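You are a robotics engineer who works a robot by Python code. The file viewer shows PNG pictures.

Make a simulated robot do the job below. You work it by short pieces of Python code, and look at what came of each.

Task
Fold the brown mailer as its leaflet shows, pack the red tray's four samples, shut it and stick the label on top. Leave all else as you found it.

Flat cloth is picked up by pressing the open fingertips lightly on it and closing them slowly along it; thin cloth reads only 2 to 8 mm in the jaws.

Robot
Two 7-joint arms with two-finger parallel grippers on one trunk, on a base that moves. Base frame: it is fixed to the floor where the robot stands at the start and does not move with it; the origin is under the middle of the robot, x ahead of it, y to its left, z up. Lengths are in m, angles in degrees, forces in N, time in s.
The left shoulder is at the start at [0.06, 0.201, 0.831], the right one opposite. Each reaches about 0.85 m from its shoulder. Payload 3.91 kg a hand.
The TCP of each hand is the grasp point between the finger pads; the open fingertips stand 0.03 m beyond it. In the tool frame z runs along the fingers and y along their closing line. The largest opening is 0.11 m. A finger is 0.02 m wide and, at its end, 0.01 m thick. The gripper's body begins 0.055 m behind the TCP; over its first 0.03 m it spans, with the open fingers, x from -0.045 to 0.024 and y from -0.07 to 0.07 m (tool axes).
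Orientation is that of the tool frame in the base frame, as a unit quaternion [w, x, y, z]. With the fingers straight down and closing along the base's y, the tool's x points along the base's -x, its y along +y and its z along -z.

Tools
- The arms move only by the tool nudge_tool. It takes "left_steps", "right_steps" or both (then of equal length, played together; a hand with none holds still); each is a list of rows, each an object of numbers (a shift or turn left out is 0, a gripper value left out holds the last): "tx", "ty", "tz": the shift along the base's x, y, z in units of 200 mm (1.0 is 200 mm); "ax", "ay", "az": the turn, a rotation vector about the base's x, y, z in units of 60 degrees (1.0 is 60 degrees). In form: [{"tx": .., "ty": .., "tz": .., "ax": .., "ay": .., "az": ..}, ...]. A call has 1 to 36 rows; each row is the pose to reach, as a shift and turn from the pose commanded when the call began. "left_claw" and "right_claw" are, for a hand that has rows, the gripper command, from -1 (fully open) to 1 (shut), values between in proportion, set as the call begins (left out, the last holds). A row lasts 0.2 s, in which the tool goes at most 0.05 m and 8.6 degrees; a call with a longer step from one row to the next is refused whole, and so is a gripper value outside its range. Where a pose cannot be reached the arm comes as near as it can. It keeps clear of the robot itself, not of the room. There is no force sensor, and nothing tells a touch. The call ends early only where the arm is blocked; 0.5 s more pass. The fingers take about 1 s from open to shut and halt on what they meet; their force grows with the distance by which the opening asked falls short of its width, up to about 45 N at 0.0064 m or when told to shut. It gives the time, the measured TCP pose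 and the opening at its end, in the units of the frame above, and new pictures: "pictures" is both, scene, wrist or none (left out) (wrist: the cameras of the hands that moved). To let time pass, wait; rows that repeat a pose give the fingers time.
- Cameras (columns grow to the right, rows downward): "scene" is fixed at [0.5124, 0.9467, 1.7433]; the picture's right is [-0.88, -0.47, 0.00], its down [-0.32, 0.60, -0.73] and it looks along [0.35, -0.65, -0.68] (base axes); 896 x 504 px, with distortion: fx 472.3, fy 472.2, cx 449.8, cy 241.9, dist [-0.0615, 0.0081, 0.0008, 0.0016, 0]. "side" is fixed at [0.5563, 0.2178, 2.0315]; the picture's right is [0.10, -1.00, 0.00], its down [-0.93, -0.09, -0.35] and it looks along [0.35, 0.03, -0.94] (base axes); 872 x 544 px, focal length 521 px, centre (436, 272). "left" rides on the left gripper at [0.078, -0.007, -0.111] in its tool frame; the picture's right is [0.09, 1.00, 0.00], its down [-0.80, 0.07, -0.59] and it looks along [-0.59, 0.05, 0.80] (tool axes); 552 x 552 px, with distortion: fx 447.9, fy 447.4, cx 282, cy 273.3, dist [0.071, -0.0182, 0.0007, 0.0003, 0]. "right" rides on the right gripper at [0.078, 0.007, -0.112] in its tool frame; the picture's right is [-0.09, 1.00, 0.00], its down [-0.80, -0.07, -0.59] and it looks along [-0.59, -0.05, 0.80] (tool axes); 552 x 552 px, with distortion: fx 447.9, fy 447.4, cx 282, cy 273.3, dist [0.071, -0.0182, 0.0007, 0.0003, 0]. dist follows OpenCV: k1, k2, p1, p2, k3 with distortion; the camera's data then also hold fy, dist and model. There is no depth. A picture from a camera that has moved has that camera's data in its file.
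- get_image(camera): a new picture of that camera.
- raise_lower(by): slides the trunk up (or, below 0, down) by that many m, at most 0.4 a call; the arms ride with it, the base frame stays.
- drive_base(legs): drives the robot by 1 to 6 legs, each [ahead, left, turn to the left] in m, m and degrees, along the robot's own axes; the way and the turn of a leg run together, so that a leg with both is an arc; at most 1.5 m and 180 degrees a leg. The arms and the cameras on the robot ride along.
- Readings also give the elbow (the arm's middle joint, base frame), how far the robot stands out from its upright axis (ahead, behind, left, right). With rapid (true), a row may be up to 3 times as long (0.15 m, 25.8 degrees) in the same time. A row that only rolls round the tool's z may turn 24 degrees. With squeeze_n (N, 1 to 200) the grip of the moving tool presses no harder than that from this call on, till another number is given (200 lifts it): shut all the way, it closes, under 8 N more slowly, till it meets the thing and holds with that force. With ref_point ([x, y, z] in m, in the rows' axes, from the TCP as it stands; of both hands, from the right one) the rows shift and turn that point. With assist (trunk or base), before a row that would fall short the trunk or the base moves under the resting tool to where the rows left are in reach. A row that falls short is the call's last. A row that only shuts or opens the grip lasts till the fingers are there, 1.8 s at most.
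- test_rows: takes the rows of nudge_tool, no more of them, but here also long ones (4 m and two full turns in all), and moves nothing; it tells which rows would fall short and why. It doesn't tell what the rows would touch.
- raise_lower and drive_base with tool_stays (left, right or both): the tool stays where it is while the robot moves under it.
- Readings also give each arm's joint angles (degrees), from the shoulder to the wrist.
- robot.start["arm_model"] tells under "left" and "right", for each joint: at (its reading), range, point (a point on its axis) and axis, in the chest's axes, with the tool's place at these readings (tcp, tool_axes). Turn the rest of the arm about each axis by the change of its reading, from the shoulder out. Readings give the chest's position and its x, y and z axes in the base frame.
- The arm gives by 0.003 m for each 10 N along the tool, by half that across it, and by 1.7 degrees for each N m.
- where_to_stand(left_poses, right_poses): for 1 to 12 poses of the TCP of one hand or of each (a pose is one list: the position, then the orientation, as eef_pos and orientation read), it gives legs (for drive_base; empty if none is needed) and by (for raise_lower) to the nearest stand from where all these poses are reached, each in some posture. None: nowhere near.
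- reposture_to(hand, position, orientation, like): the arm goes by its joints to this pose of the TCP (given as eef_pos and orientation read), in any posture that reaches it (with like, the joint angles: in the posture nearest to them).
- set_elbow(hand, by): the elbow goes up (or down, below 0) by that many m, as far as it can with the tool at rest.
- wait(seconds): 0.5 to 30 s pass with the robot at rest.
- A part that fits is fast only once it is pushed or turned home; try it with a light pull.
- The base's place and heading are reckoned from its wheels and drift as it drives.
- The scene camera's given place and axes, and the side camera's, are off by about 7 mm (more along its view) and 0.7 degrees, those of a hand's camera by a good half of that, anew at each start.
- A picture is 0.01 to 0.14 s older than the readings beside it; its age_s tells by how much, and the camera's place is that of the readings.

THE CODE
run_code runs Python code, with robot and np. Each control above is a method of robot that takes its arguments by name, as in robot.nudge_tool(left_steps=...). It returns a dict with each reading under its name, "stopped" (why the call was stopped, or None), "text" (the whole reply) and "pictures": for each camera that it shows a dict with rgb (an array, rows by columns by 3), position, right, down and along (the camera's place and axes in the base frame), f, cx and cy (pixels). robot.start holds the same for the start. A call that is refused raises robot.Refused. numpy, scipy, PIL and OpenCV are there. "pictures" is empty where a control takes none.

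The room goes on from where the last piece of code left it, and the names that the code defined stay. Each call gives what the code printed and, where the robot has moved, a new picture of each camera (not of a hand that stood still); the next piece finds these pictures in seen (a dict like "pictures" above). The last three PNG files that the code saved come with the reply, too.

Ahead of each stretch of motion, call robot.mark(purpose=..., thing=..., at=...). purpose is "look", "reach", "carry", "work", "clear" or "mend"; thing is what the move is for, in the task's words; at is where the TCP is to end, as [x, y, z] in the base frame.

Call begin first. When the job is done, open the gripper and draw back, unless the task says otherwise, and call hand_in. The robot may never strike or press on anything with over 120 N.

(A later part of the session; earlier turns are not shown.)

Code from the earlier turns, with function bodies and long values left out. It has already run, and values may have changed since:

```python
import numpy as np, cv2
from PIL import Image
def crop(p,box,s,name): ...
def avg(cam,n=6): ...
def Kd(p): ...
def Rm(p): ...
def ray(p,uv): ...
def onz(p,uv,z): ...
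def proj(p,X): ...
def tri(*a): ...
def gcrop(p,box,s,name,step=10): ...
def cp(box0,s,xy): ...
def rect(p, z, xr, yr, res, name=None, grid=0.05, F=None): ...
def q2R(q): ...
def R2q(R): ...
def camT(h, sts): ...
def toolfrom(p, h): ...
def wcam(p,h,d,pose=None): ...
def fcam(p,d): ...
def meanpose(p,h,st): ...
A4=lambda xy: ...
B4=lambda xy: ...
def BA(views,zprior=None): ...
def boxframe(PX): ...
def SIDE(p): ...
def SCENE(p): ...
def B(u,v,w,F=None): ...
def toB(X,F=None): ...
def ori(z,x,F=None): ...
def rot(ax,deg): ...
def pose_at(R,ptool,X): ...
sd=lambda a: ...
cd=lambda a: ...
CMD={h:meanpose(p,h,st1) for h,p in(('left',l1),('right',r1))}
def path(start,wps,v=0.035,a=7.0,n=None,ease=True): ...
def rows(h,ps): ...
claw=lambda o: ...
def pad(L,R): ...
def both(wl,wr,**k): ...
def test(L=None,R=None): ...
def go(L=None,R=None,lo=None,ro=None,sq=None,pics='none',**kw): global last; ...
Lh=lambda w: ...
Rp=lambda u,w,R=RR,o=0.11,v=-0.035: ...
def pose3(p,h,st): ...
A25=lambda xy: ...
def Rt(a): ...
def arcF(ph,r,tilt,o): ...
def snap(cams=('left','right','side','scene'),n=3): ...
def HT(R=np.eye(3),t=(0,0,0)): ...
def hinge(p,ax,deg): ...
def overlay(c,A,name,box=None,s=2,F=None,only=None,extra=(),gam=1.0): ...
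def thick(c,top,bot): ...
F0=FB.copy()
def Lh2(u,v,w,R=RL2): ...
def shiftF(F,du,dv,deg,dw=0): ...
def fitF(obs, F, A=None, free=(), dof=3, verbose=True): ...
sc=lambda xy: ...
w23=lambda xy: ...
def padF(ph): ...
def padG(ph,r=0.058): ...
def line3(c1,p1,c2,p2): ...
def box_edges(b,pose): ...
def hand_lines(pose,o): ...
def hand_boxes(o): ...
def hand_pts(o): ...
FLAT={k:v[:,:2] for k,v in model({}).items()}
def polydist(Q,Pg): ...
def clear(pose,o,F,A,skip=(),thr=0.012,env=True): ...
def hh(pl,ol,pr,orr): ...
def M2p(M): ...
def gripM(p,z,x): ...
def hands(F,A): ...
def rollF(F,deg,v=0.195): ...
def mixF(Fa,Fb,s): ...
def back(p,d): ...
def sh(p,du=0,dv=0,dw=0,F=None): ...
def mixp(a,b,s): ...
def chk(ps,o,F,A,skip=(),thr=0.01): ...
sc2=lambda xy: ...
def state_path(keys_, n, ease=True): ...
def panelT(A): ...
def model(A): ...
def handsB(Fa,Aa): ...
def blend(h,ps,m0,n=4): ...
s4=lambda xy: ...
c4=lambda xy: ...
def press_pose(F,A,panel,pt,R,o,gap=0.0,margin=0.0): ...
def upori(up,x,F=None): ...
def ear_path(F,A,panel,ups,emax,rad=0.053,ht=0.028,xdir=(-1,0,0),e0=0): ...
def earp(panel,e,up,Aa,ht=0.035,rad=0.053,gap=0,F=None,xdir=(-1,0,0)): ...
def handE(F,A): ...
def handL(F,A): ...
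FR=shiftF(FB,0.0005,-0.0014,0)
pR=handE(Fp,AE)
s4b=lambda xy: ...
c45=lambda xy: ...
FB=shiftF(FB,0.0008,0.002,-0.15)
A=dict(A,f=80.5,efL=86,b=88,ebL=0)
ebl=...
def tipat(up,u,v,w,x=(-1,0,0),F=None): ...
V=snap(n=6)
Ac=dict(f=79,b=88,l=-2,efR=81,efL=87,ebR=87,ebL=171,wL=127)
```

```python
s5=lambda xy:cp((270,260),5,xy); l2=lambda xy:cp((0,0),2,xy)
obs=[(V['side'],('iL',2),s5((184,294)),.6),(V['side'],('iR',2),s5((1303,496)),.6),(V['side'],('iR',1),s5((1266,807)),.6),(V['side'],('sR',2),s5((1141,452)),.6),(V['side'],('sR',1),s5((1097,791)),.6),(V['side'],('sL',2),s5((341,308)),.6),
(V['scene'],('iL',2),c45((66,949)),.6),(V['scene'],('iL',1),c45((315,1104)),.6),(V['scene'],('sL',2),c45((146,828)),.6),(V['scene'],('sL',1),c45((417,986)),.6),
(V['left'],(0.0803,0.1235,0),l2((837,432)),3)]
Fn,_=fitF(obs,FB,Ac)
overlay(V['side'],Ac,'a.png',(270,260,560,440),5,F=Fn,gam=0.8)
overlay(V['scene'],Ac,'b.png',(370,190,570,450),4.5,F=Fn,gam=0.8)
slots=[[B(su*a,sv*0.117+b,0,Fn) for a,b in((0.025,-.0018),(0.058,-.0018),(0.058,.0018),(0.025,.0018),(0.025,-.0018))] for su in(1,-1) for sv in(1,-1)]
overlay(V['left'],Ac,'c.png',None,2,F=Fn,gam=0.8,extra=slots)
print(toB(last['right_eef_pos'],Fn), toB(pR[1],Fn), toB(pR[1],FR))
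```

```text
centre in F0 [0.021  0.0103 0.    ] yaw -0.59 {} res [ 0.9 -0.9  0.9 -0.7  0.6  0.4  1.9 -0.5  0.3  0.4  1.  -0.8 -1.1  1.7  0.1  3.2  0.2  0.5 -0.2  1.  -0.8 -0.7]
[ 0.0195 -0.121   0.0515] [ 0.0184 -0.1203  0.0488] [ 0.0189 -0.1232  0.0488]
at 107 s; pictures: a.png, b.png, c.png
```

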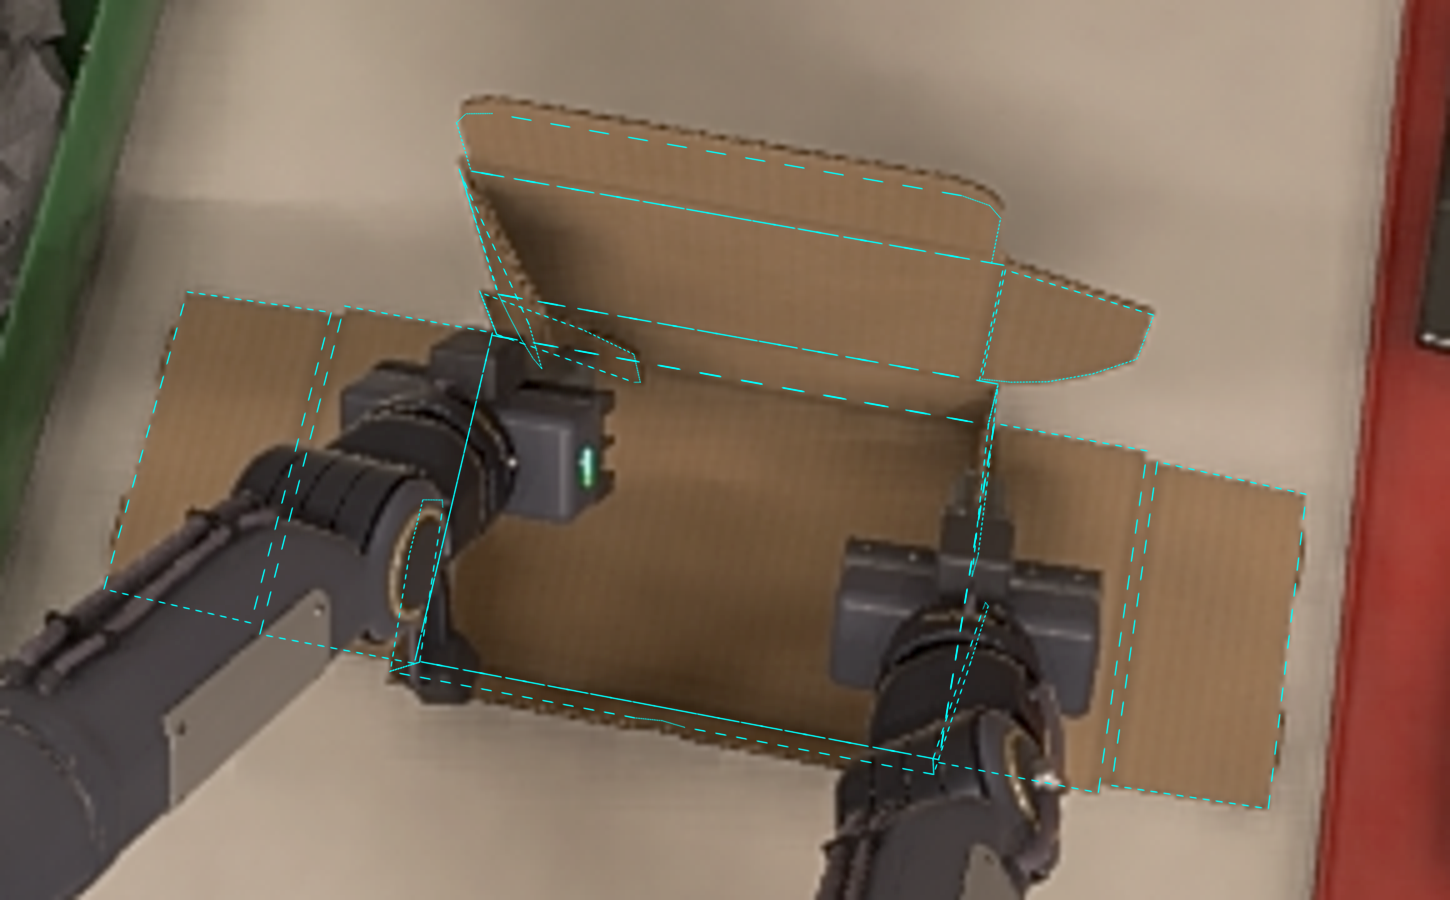

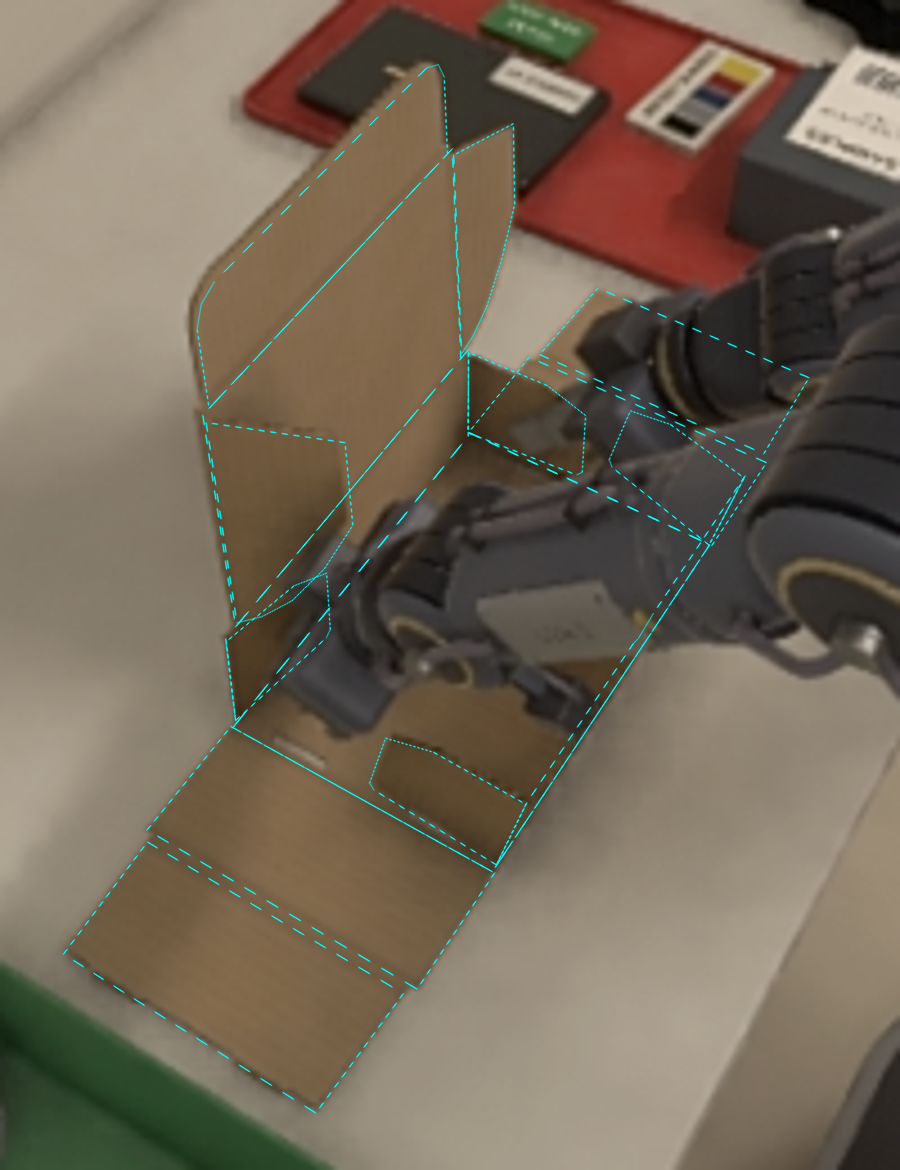

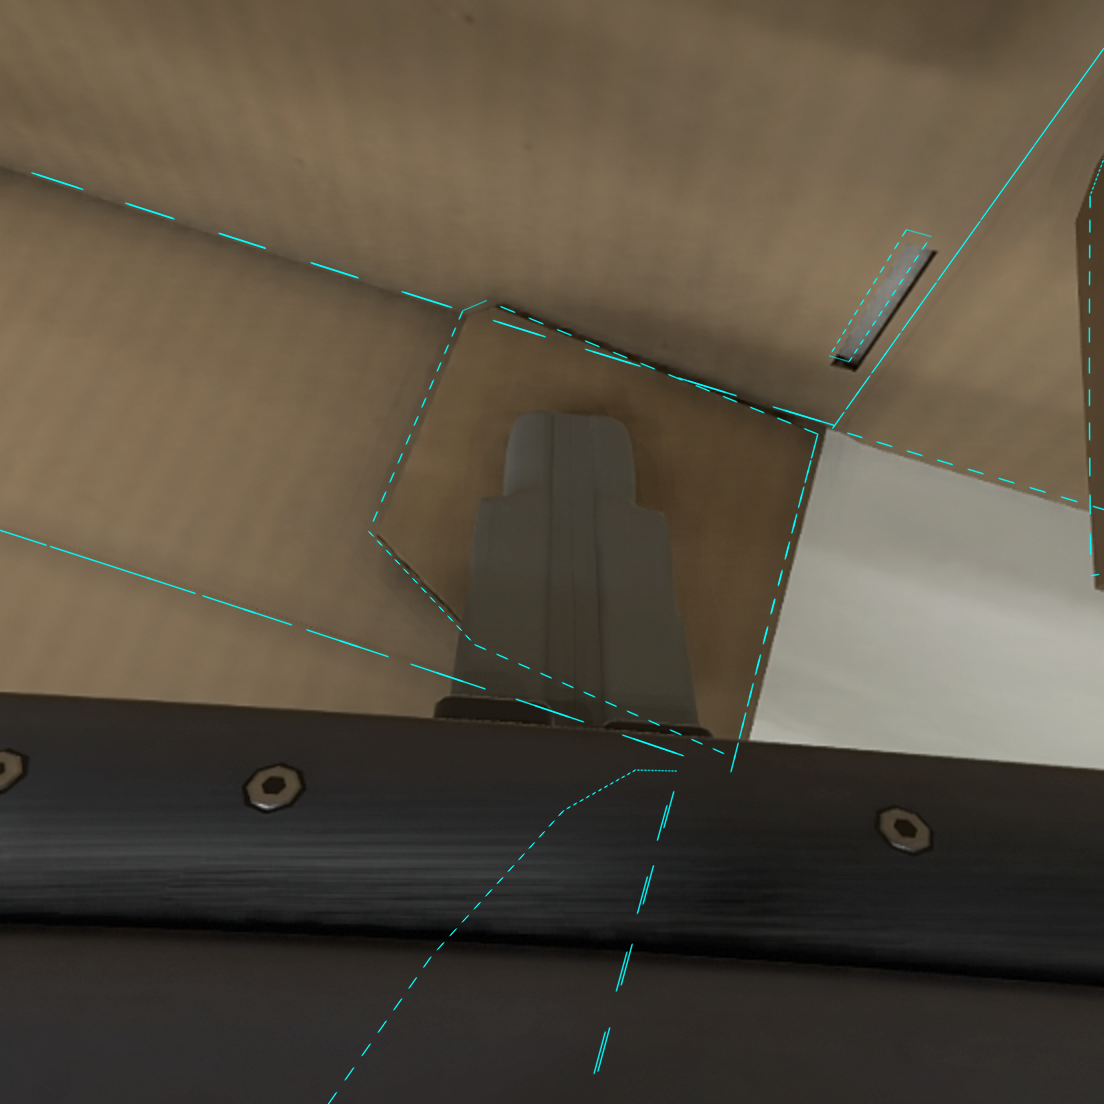

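```python
FBold=FB.copy(); FB=shiftF(Fn,0.0005,0.001,0)
A=dict(f=79,b=88,l=-3,efR=81,efL=90,ebR=87,ebL=171,wL=135)
for p,a in ebl: print(round(a['ebL']),toB(p[1]+p[0][:,2]*0.03),(-p[0][:,2]@FB[:3,:3]).round(2),(p[0][:,0]@FB[:3,:3]).round(2))
print(last['text'])
print(robot.start['arm_model']['left'])
def wing_block(p,o,F,A,panel='wL',rng=range(-60,181,3),thr=0.002):
    out=[]
    for w in rng:
        c=clear(p,o,F,dict(A,**{panel:w}),thr=thr,env=False)
        if any(k.endswith('/'+panel) for k in c): out.append(w)
    return (min(out),max(out)) if out else None
for p,a in ebl[::-1]: print(round(a['ebL']),wing_block(p,0,FB,A))
```

```text
0 [0.0976 0.1697 0.0299] [0.04 0.69 0.72] [-1.    0.04  0.02]
16 [0.0859 0.1721 0.0303] [0.   0.68 0.74] [-1.    0.01 -0.01]
31 [0.0732 0.1715 0.0306] [-0.04  0.66  0.75] [-1.   -0.02 -0.04]
47 [0.0602 0.1672 0.031 ] [-0.08  0.64  0.76] [-1.   -0.04 -0.07]
62 [0.0484 0.1589 0.0314] [-0.12  0.62  0.78] [-0.99 -0.06 -0.1 ]
78 [0.039  0.1468 0.0316] [-0.16  0.58  0.8 ] [-0.99 -0.08 -0.14]
93 [0.0337 0.1317 0.0317] [-0.2   0.53  0.82] [-0.98 -0.1  -0.17]
109 [0.0322 0.1188 0.0316] [-0.24  0.49  0.84] [-0.97 -0.11 -0.21]
124 [0.0341 0.106  0.0315] [-0.32  0.43  0.85] [-0.95 -0.13 -0.29]
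140 [0.0399 0.0932 0.0314] [-0.41  0.36  0.84] [-0.91 -0.14 -0.38]
155 [0.0499 0.0819 0.0311] [-0.48  0.28  0.83] [-0.87 -0.14 -0.46]
171 [0.0636 0.0736 0.0307] [-0.55  0.21  0.81] [-0.83 -0.12 -0.54]
time: 106.5
left_eef_pos: [0.8273, 0.3735, 0.8575]
left_orientation: [0.281, 0.012, 0.95, -0.137]
left_opening: 0.0001
left_joint angles: [-12.4, 31.5, -11.4, 112.4, -2.4, 3.7, 3.5]
left_elbow: [0.5356, 0.5099, 1.2627]
right_eef_pos: [0.7825, 0.1727, 0.8525]
right_orientation: [0.37, 0.012, 0.929, -0.014]
right_opening: 0.0022
right_joint angles: [-65.4, 54.6, -51.1, 118.1, -4.9, -8.4, 34.8]
right_elbow: [0.4568, 0.2151, 1.2488]
left joints allow a turn about the tool's z of: [250.0, -240.0]
trunk travel left (down, up): [-0.424, 0.166]
robot x, y, heading: [0.2843, 0.2602, -3.9]
stands out: [0.558, 0.287, 0.325, 0.294]
chest position: [0.2858, 0.2618, 0.9806]
chest axes: [[0.9975, -0.071, -0.0014], [0.071, 0.9975, -0.0004], [0.0015, 0.0003, 1.0]]
{'at': [9.48, -4.77, 2.53, 94.64, -19.71, 87.72, -6.57], 'range': [[-129.0, 129.0], [-84.0, 118.0], [-147.0, 147.0], [2.0, 152.0], [-164.0, 164.0], [-115.0, 115.0], [-172.0, 172.0]], 'point': [[0.059, 0.1457, -0.1508], [0.0588, 0.2008, 0.0005], [0.0504, 0.234, 0.0959], [0.0307, 0.3117, 0.3185], [0.1298, 0.3231, 0.3147], [0.3404, 0.3474, 0.3067], [0.3405, 0.3475, 0.2366]], 'axis': [[-0.0013, 0.3422, 0.9397], [-0.1642, 0.9268, -0.3377], [0.0834, -0.3281, -0.941], [-0.1207, 0.934, -0.3364], [-0.9927, -0.1146, 0.038], [-0.1146, 0.9934, 0.0006], [-0.0018, -0.0008, 1.0]], 'slides': [False, False, False, False, False, False, False], 'tcp': [0.3407, 0.3476, 0.1016], 'tool_axes': [[-1.0, -0.0001, -0.0018], [-0.0001, 1.0, 0.0008], [0.0018, 0.0008, -1.0]]}
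171 (78, 135)
155 (63, 114)
140 (48, 90)
124 (42, 108)
109 (33, 93)
93 (54, 75)
78 (39, 54)
62 (24, 27)
47 None
31 None
16 None
0 None
at 107 s; pictures: none, as the robot has not moved
```

```python
def tp(p,F=None): return toB(p[1]+p[0][:,2]*0.03,F)
def inner_press(F,A,panel,pt,R,o=0.0,gap=0.0):
    M=F@panelT(A)[panel]; n=M[:3,2]; X=M[:3,:3]@np.array([pt[0],pt[1],0])+M[:3,3]
    t=X-R@np.array([0,0,0.025]); H=hand_pts(o); Q=np.vstack([H[k] for k in('tipp','tipm','finp','finm')])@R.T+t
    G=np.linalg.inv(M); Y=Q@G[:3,:3].T+G[:3,3]; ins=polydist(Y[:,:2],FLAT[panel])<=0
    return (R,t+n*(-Y[ins,2].min()+gap))
w1=[]
for e,ht,rad,up in((155,0.041,0.055,(-0.55,0.22,0.8)),(135,0.046,0.057,(-0.56,0.24,0.8)),(115,0.048,0.058,(-0.58,0.25,0.78)),(97,0.05,0.058,(-0.6,0.25,0.76)),(86,0.054,0.058,(-0.62,0.24,0.75))):
    p=earp('ebL',e,up,A,ht=ht,rad=rad); w1.append(p)
    print(e,tp(p),wing_block(p,0,FB,A),clear(p,0,FB,dict(A,ebL=e,wL=0),thr=0.02))
w1+= [tipat((-0.66,0.18,0.73),0.008,0.132,0.088,(-1,0,0)),tipat((-0.7,0.08,0.71),0.004,0.112,0.122,(-1,0,0)),tipat((-0.73,-0.02,0.68),0.022,0.104,0.138,(-1,0,0))]
for p in w1[-3:]: print(tp(p),wing_block(p,0,FB,A),clear(p,0,FB,dict(A,ebL=88,wL=70),thr=0.02))
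w2=[]
for w,up in((65,(-0.75,-0.05,0.66)),(40,(-0.77,-0.03,0.64)),(15,(-0.79,0.0,0.61)),(-12,(-0.8,0.05,0.6)),(-40,(-0.8,0.12,0.59))):
    p=inner_press(FB,dict(A,wL=w),'wL',(0.152+0.07,0.112+0.046),upori(up,(-1,0,0))); w2.append(p)
    print(w,tp(p),clear(p,0,FB,dict(A,ebL=88,wL=w),thr=0.025))
Lp=path(CMD['left'],w1+w2,v=0.018,a=5); test(Lp)
print(min(hh(p,0,CMD['right'],0.002) for p in Lp))
```

```text
155 [0.0451 0.0767 0.0383] (78, 117) {'body/efL': 15, 'tipp/ebL': 4, 'tipm/ebL': 0, 'finm/ebL': 16}
135 [0.0312 0.0911 0.0438] None {'body/efL': 19, 'tipp/ebL': 7, 'finp/efL': 13, 'tipm/ebL': 0, 'finm/ebL': 17}
115 [0.0245 0.1089 0.0461] None {'tipp/efL': 15, 'tipp/ebL': 9, 'finp/efL': 9, 'tipm/efL': 17, 'tipm/ebL': 0, 'finm/efL': 10, 'finm/ebL': 16}
97 [0.0244 0.1268 0.0482] None {'tipp/efL': 17, 'tipp/ebL': 9, 'finp/efL': 15, 'finp/ebL': 19, 'tipm/efL': 16, 'tipm/ebL': 0, 'finm/efL': 12, 'finm/ebL': 12}
86 [0.0272 0.139  0.0522] None {'tipp/ebL': 10, 'finp/ebL': 18, 'tipm/ebL': 0, 'finm/efL': 18, 'finm/ebL': 14}
[0.008 0.132 0.088] None {}
[0.004 0.112 0.122] None {}
[0.022 0.104 0.138] (87, 111) {'tipp/wL': 18}
65 [0.0444 0.12   0.1435] {'tipp/wL': 0, 'finp/wL': 5, 'tipm/wL': 9, 'finm/wL': 19}
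40 [0.0515 0.1385 0.143 ] {'tipp/wL': 0, 'finp/wL': 14, 'tipm/wL': 6, 'finm/wL': 24}
15 [0.0683 0.1534 0.1417] {'tipp/wL': 0, 'finp/wL': 20, 'tipm/wL': 3, 'finm/wL': 25}
-12 [0.0902 0.1591 0.1398] {'tipp/wL': 2, 'finp/wL': 25, 'tipm/wL': 0, 'finm/wL': 21}
-40 [0.1113 0.1549 0.138 ] {'tipp/wL': 6, 'tipm/wL': 0, 'finm/wL': 16}
20 rows: every row is in reach
95
at 107 s; pictures: scene, side
```

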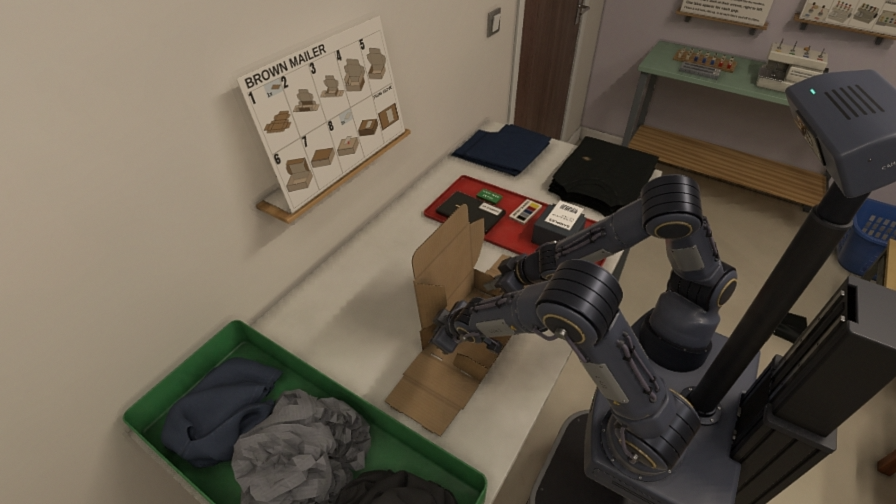

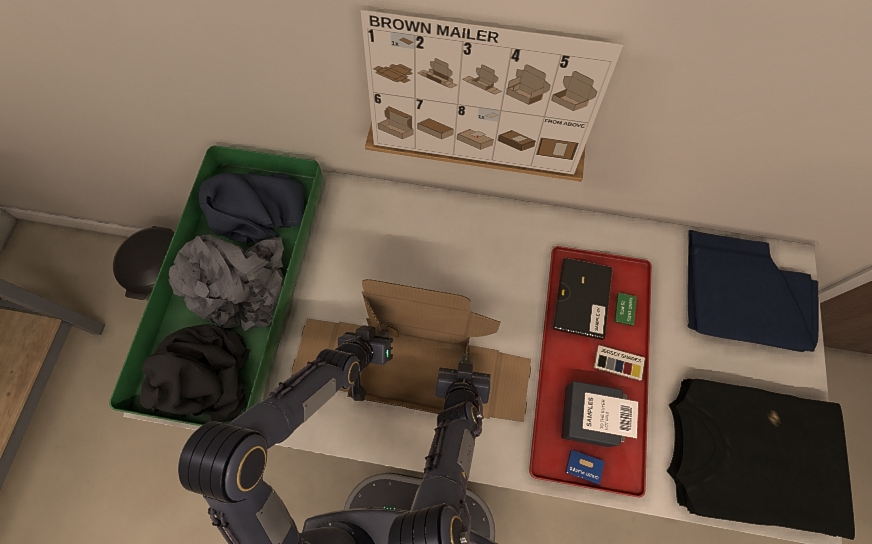

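```python
Lp=path(CMD['left'],w1[:-1],v=0.016,a=5)
robot.mark(purpose='clear',thing='back left ear of the mailer',at=Lp[-1][1].tolist())
r=go(L=Lp)
V=snap(n=4)
A=dict(f=79,b=88,l=-3,efR=81,efL=90,ebR=87,ebL=88,wL=66)
overlay(V['side'],A,'a.png',(270,260,560,440),5,F=FB,gam=0.8)
overlay(V['scene'],A,'b.png',(370,190,570,450),4.5,F=FB,gam=0.8)
overlay(V['left'],A,'c.png',None,2,F=FB,gam=0.8)
```

```text
left B [-0.0171  0.1148  0.1454] err mm [-0.1  0.4  2.1] deg [-0.5  0.2 -0.2] open 0.0001 q [-60.6, 17.0, -59.6, 127.4, 2.4, 0.1, -0.5]
right B [ 0.0189 -0.1204  0.0506] err mm [1.  0.9 1.8] deg [ 1.3  0.4 -0.2] open 0.0023 q [-65.3, 54.6, -50.9, 118.2, -5.1, -8.7, 34.7]
t 109.6 chest [0.2856, 0.2619, 0.9806]
at 110 s; pictures: scene, left, side, a.png, b.png, c.png
```

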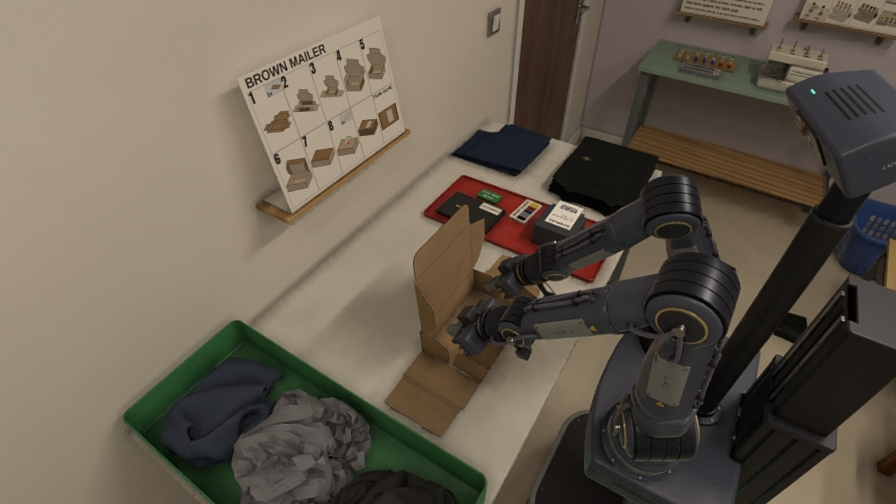

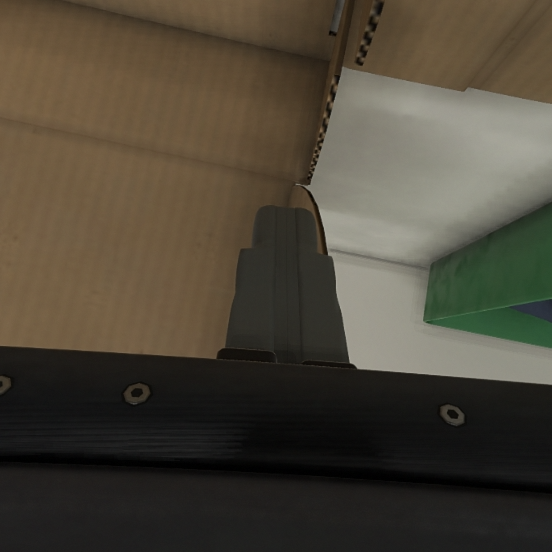

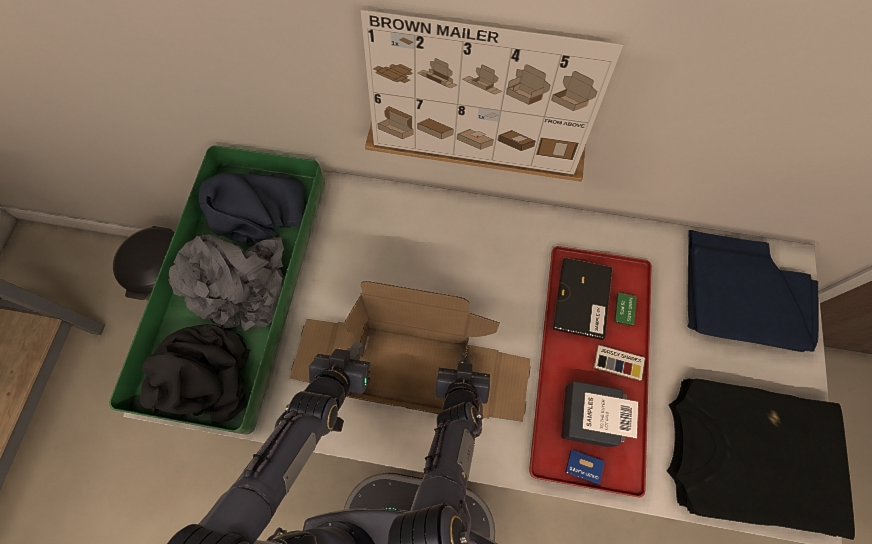

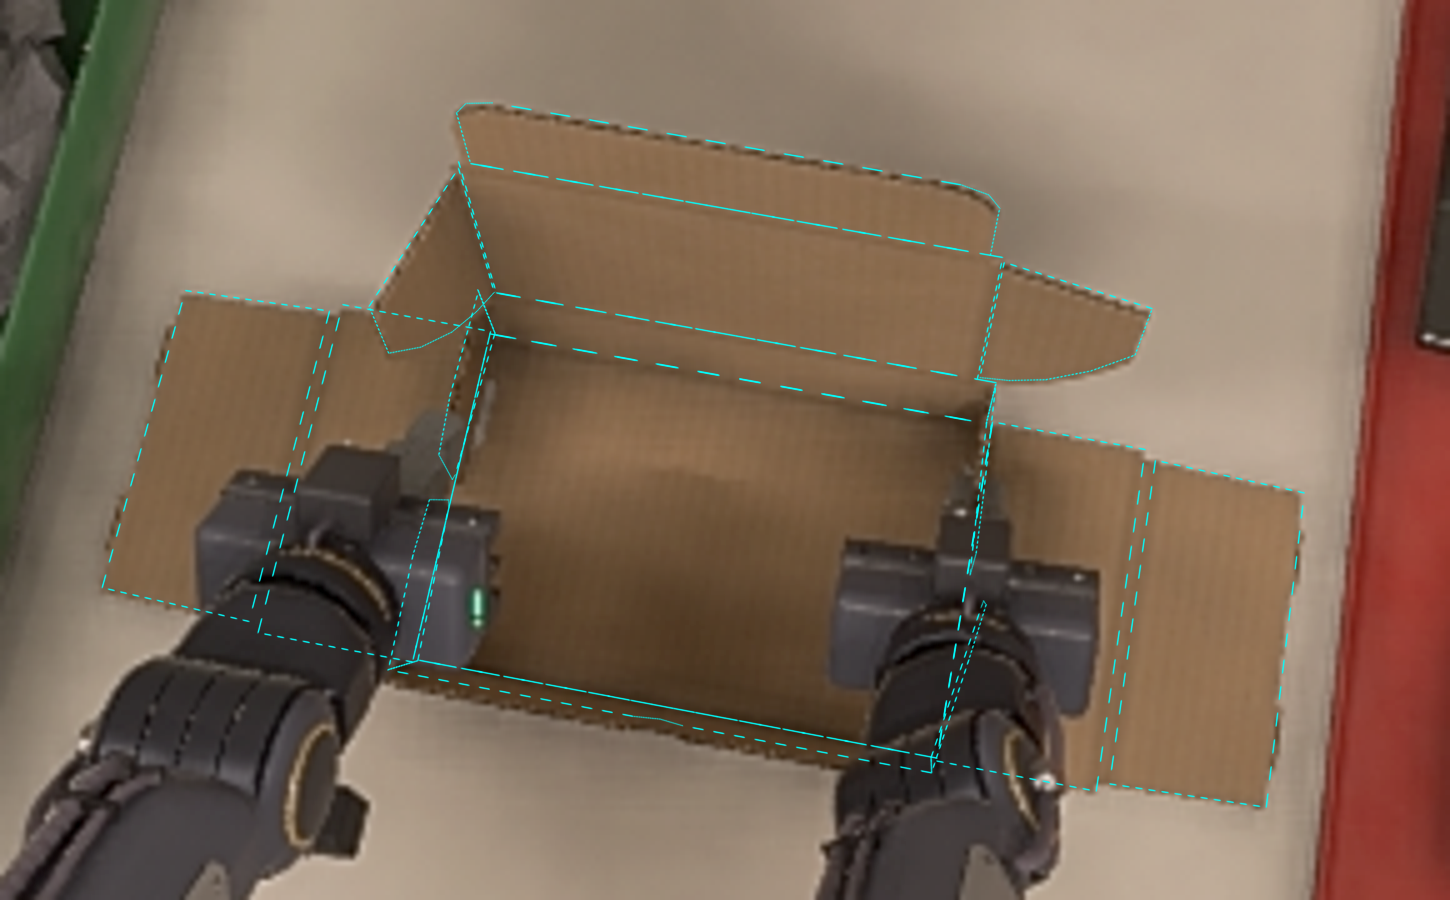

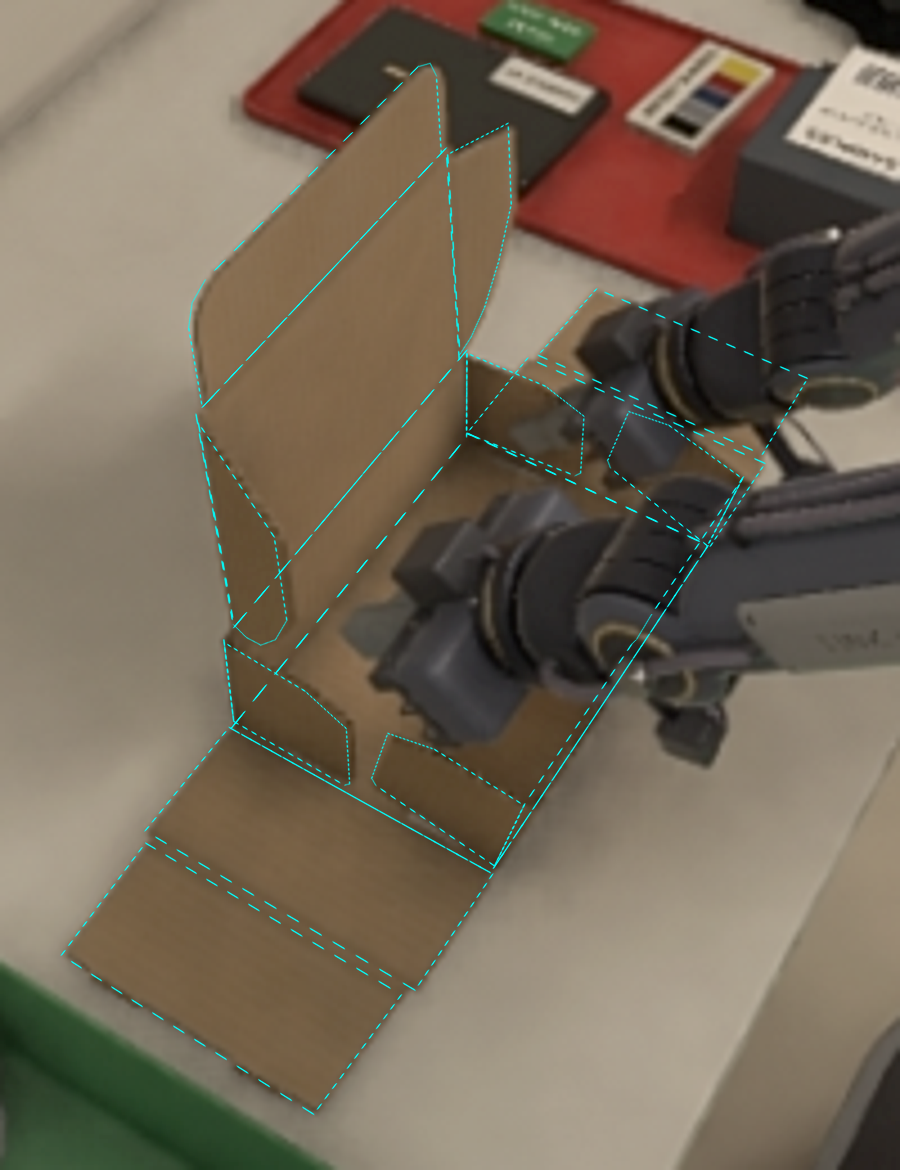

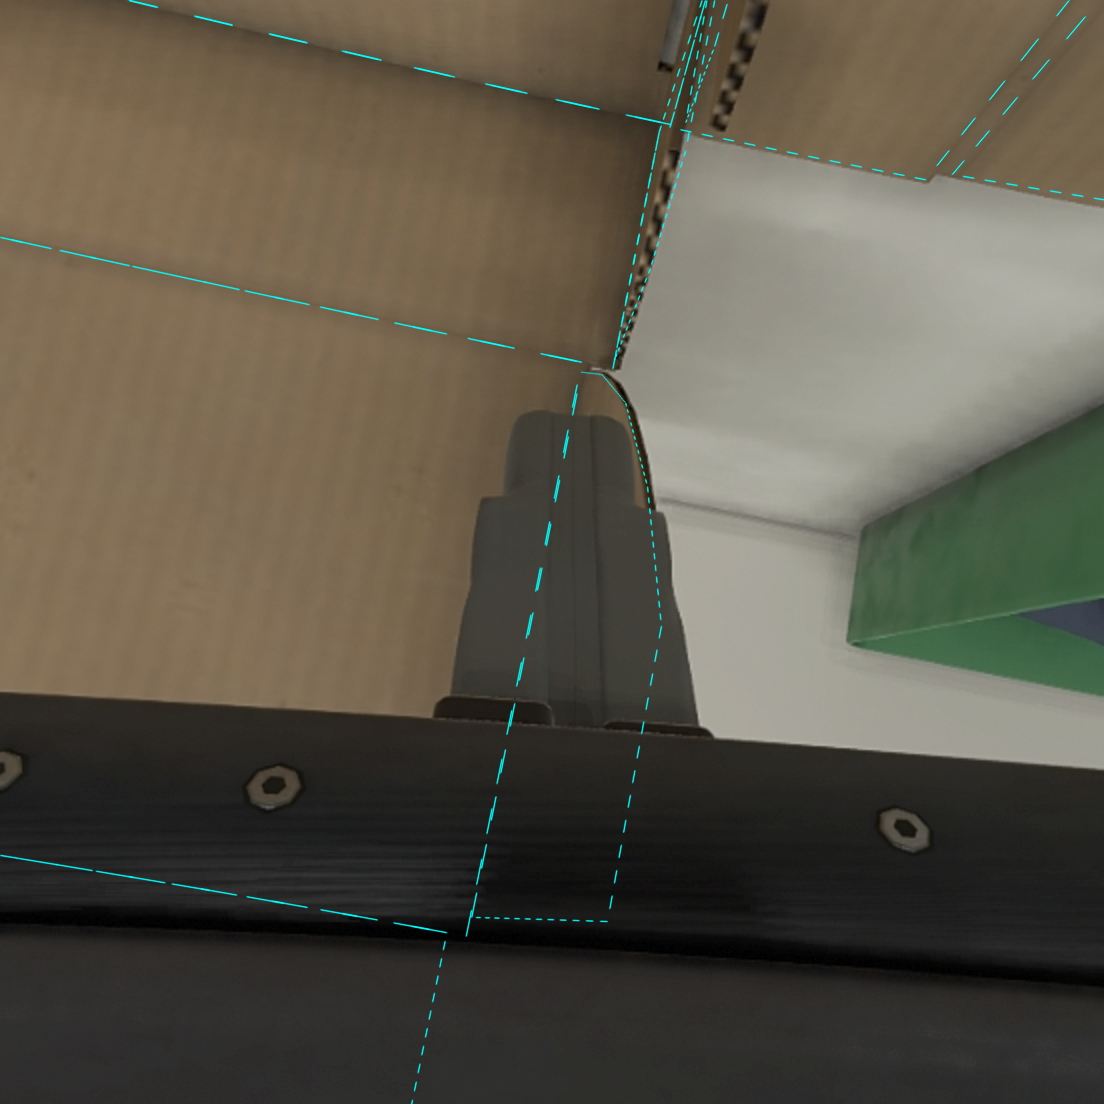

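```python
wr=[tipat((-0.78,0.12,0.61),0.085,0.166,0.139,(-1,0,0)),tipat((-0.72,0.16,0.66),0.05,0.18,0.142,(-1,0,0))]
La=path(CMD['left'],w1[-1:]+w2,v=0.016,a=5); Lb=path(La[-1],wr,v=0.018,a=5)
robot.mark(purpose='mend',thing="lid's left wing (swept in early), pushed back flat",at=Lb[-1][1].tolist())
r=go(L=La+Lb)
V=snap(n=4)
A=dict(f=79,b=88,l=-3,efR=81,efL=90,ebR=87,ebL=91,wL=0)
overlay(V['side'],A,'a.png',(270,260,560,440),5,F=FB,gam=0.8)
overlay(V['scene'],A,'b.png',(370,190,570,450),4.5,F=FB,gam=0.8)
overlay(V['left'],A,'c.png',None,2,F=FB,gam=0.8)
```

```text
left B [0.0281 0.1841 0.1636] err mm [-0.1 -0.8  1.6] deg [-0.2  0.  -0.1] open 0.0001 q [21.1, 10.7, 15.4, 116.9, -13.2, 6.0, 1.9]
right B [ 0.0185 -0.12    0.0506] err mm [0.5 1.3 1.8] deg [ 1.4  0.4 -0.1] open 0.0021 q [-65.3, 54.5, -50.8, 118.3, -5.1, -9.0, 34.7]
t 113.4 chest [0.2856, 0.2622, 0.9806]
at 113 s; pictures: scene, left, side, a.png, b.png, c.png
```

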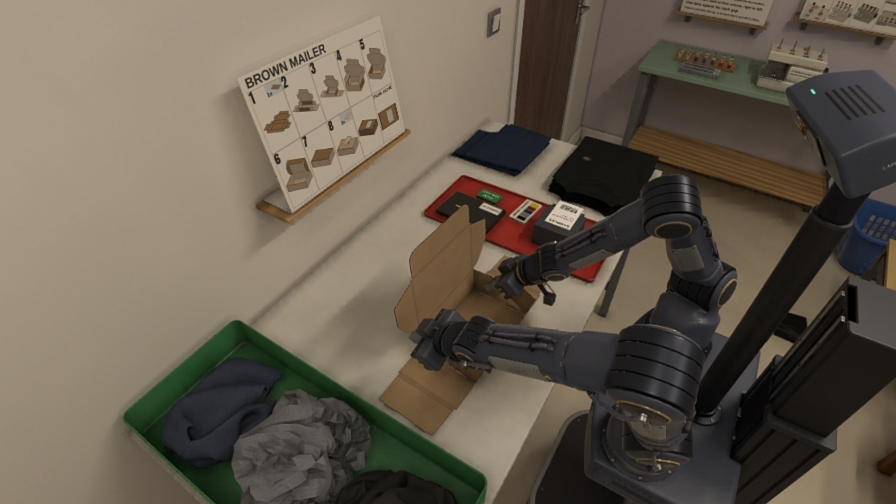

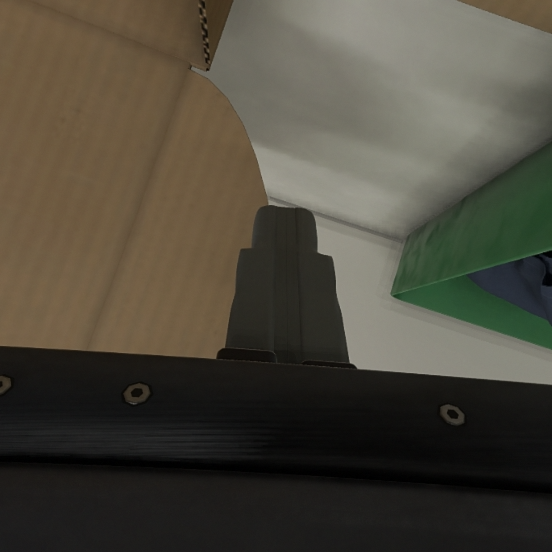

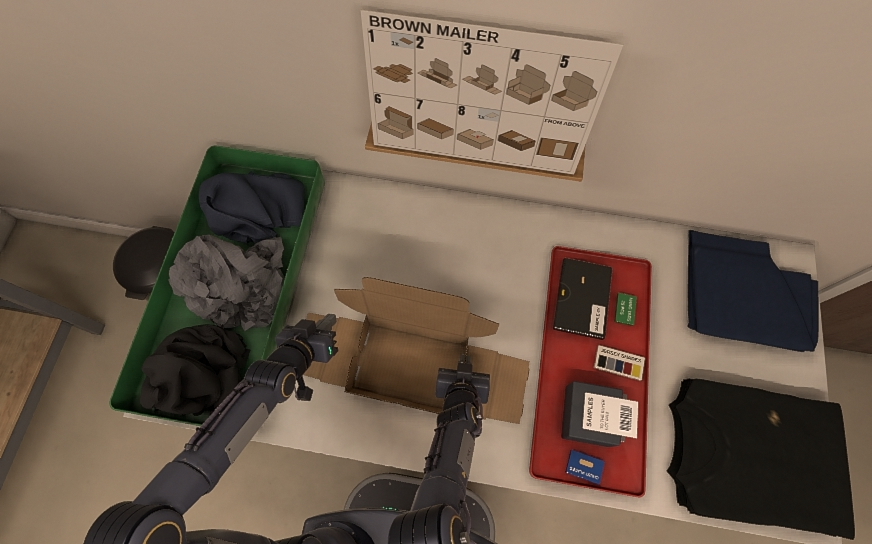

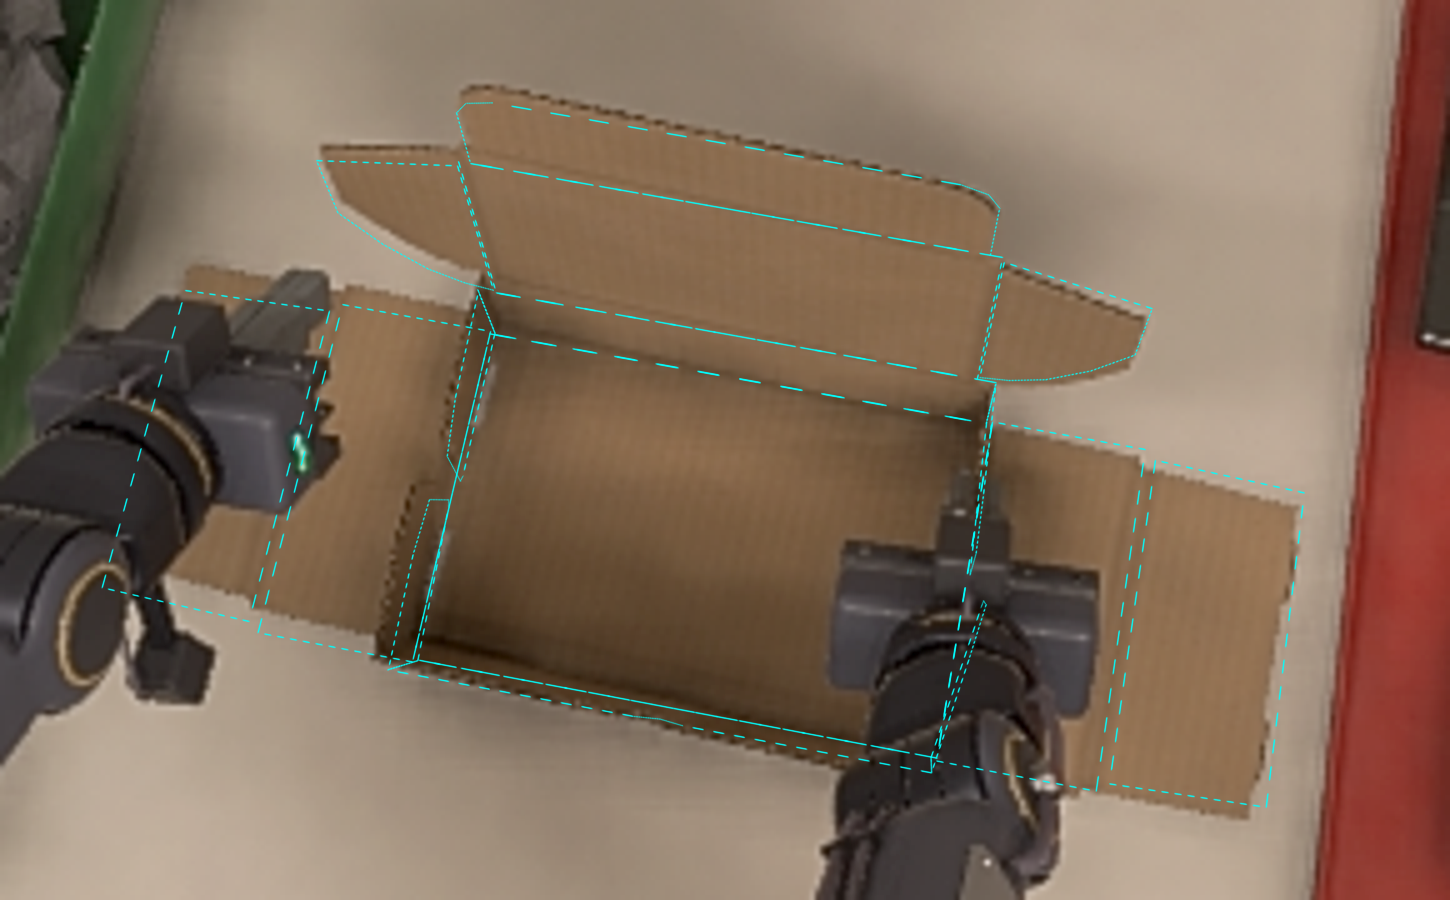

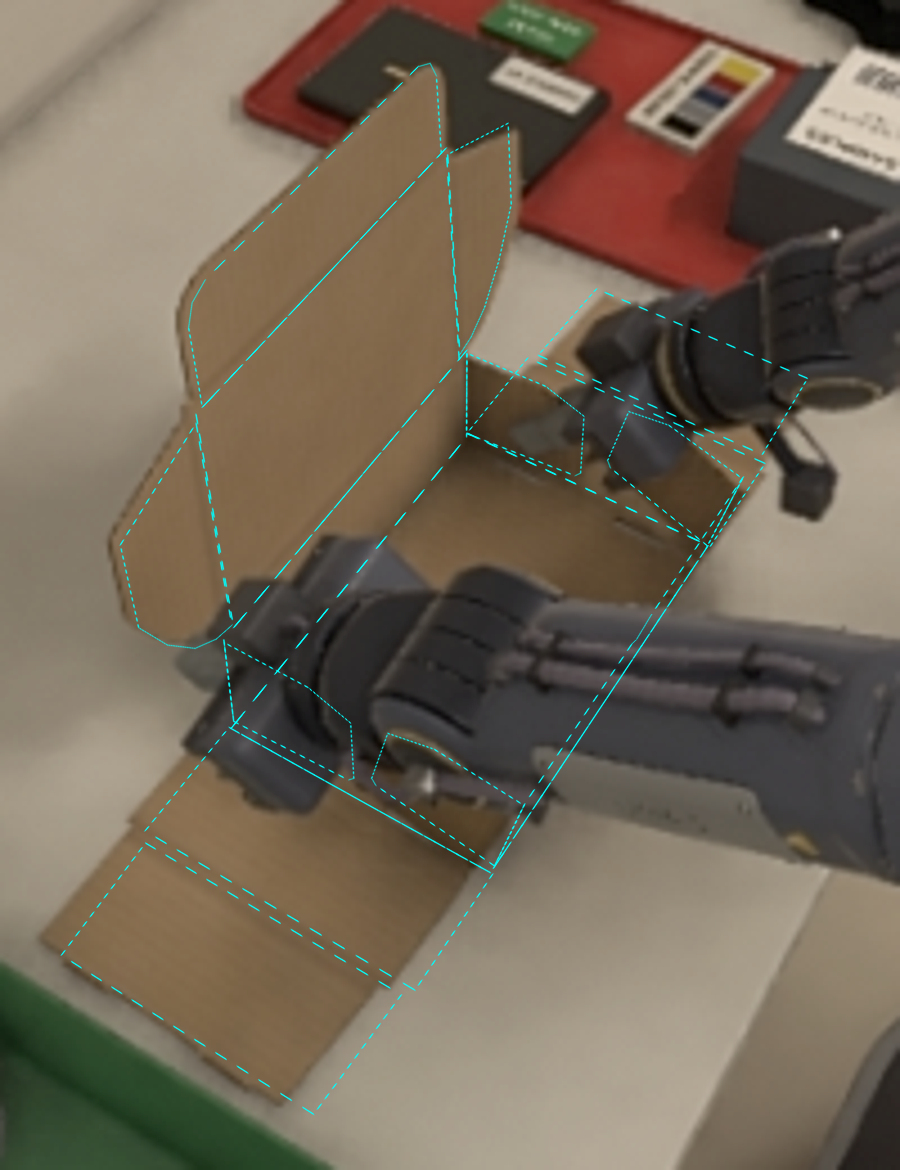

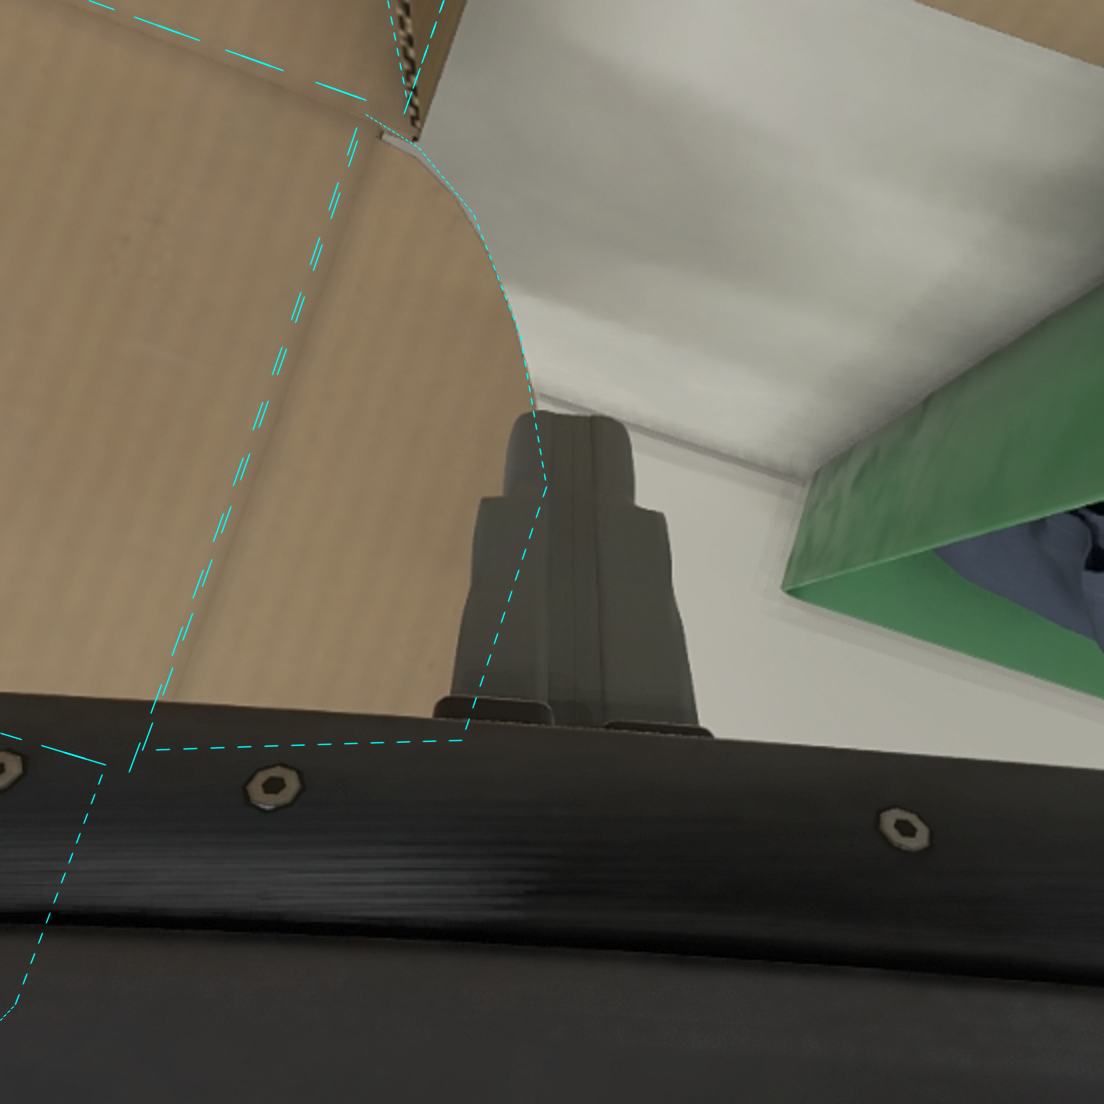

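```python
obs=[(V['side'],('iL',2),s5((188,264)),.6),(V['side'],('iR',2),s5((1299,507)),.6),(V['side'],('iR',1),s5((1250,818)),.6),(V['side'],('sR',2),s5((1140,458)),.6),(V['side'],('sL',1),s5((250,607)),.6),(V['side'],('sL',2),s5((347,284)),.6),
(V['scene'],('iL',2),c45((40,940)),.6),(V['scene'],('iL',1),c45((281,1105)),.6),(V['scene'],('sL',2),c45((129,822)),.6),
(V['left'],('l',3),l2((379,133)),4)]
Fn,_=fitF(obs,FB,A)
FB=Fn
A=dict(f=79,b=88,l=-2,efR=81,efL=88,ebR=89,ebL=91,wL=2)
overlay(V['side'],A,'a.png',(270,260,560,440),5,F=FB,gam=0.8)
overlay(V['left'],A,'c.png',None,2,F=FB,gam=0.8)
overlay(V['right'],A,'b.png',None,2,F=FB,gam=0.7)
print(tp(CMD['right']), CMD['right'][0].T@FB[:3,:3])
```

```text
centre in F0 [0.0249 0.0148 0.    ] yaw -2.7 {} res [ 0.9 -0.1  0.3 -0.3 -0.   0.4  0.7 -0.4  0.1 -0.  -0.2 -0.2 -0.6  0.7  0.1  1.5 -0.6 -0.3 -0.7 -1.5]
[ 0.0399 -0.1231  0.0272] [[-0.7155 -0.0942 -0.6922]
 [-0.094   0.9948 -0.0383]
 [ 0.6922  0.0377 -0.7207]]
at 113 s; pictures: a.png, c.png, b.png
```

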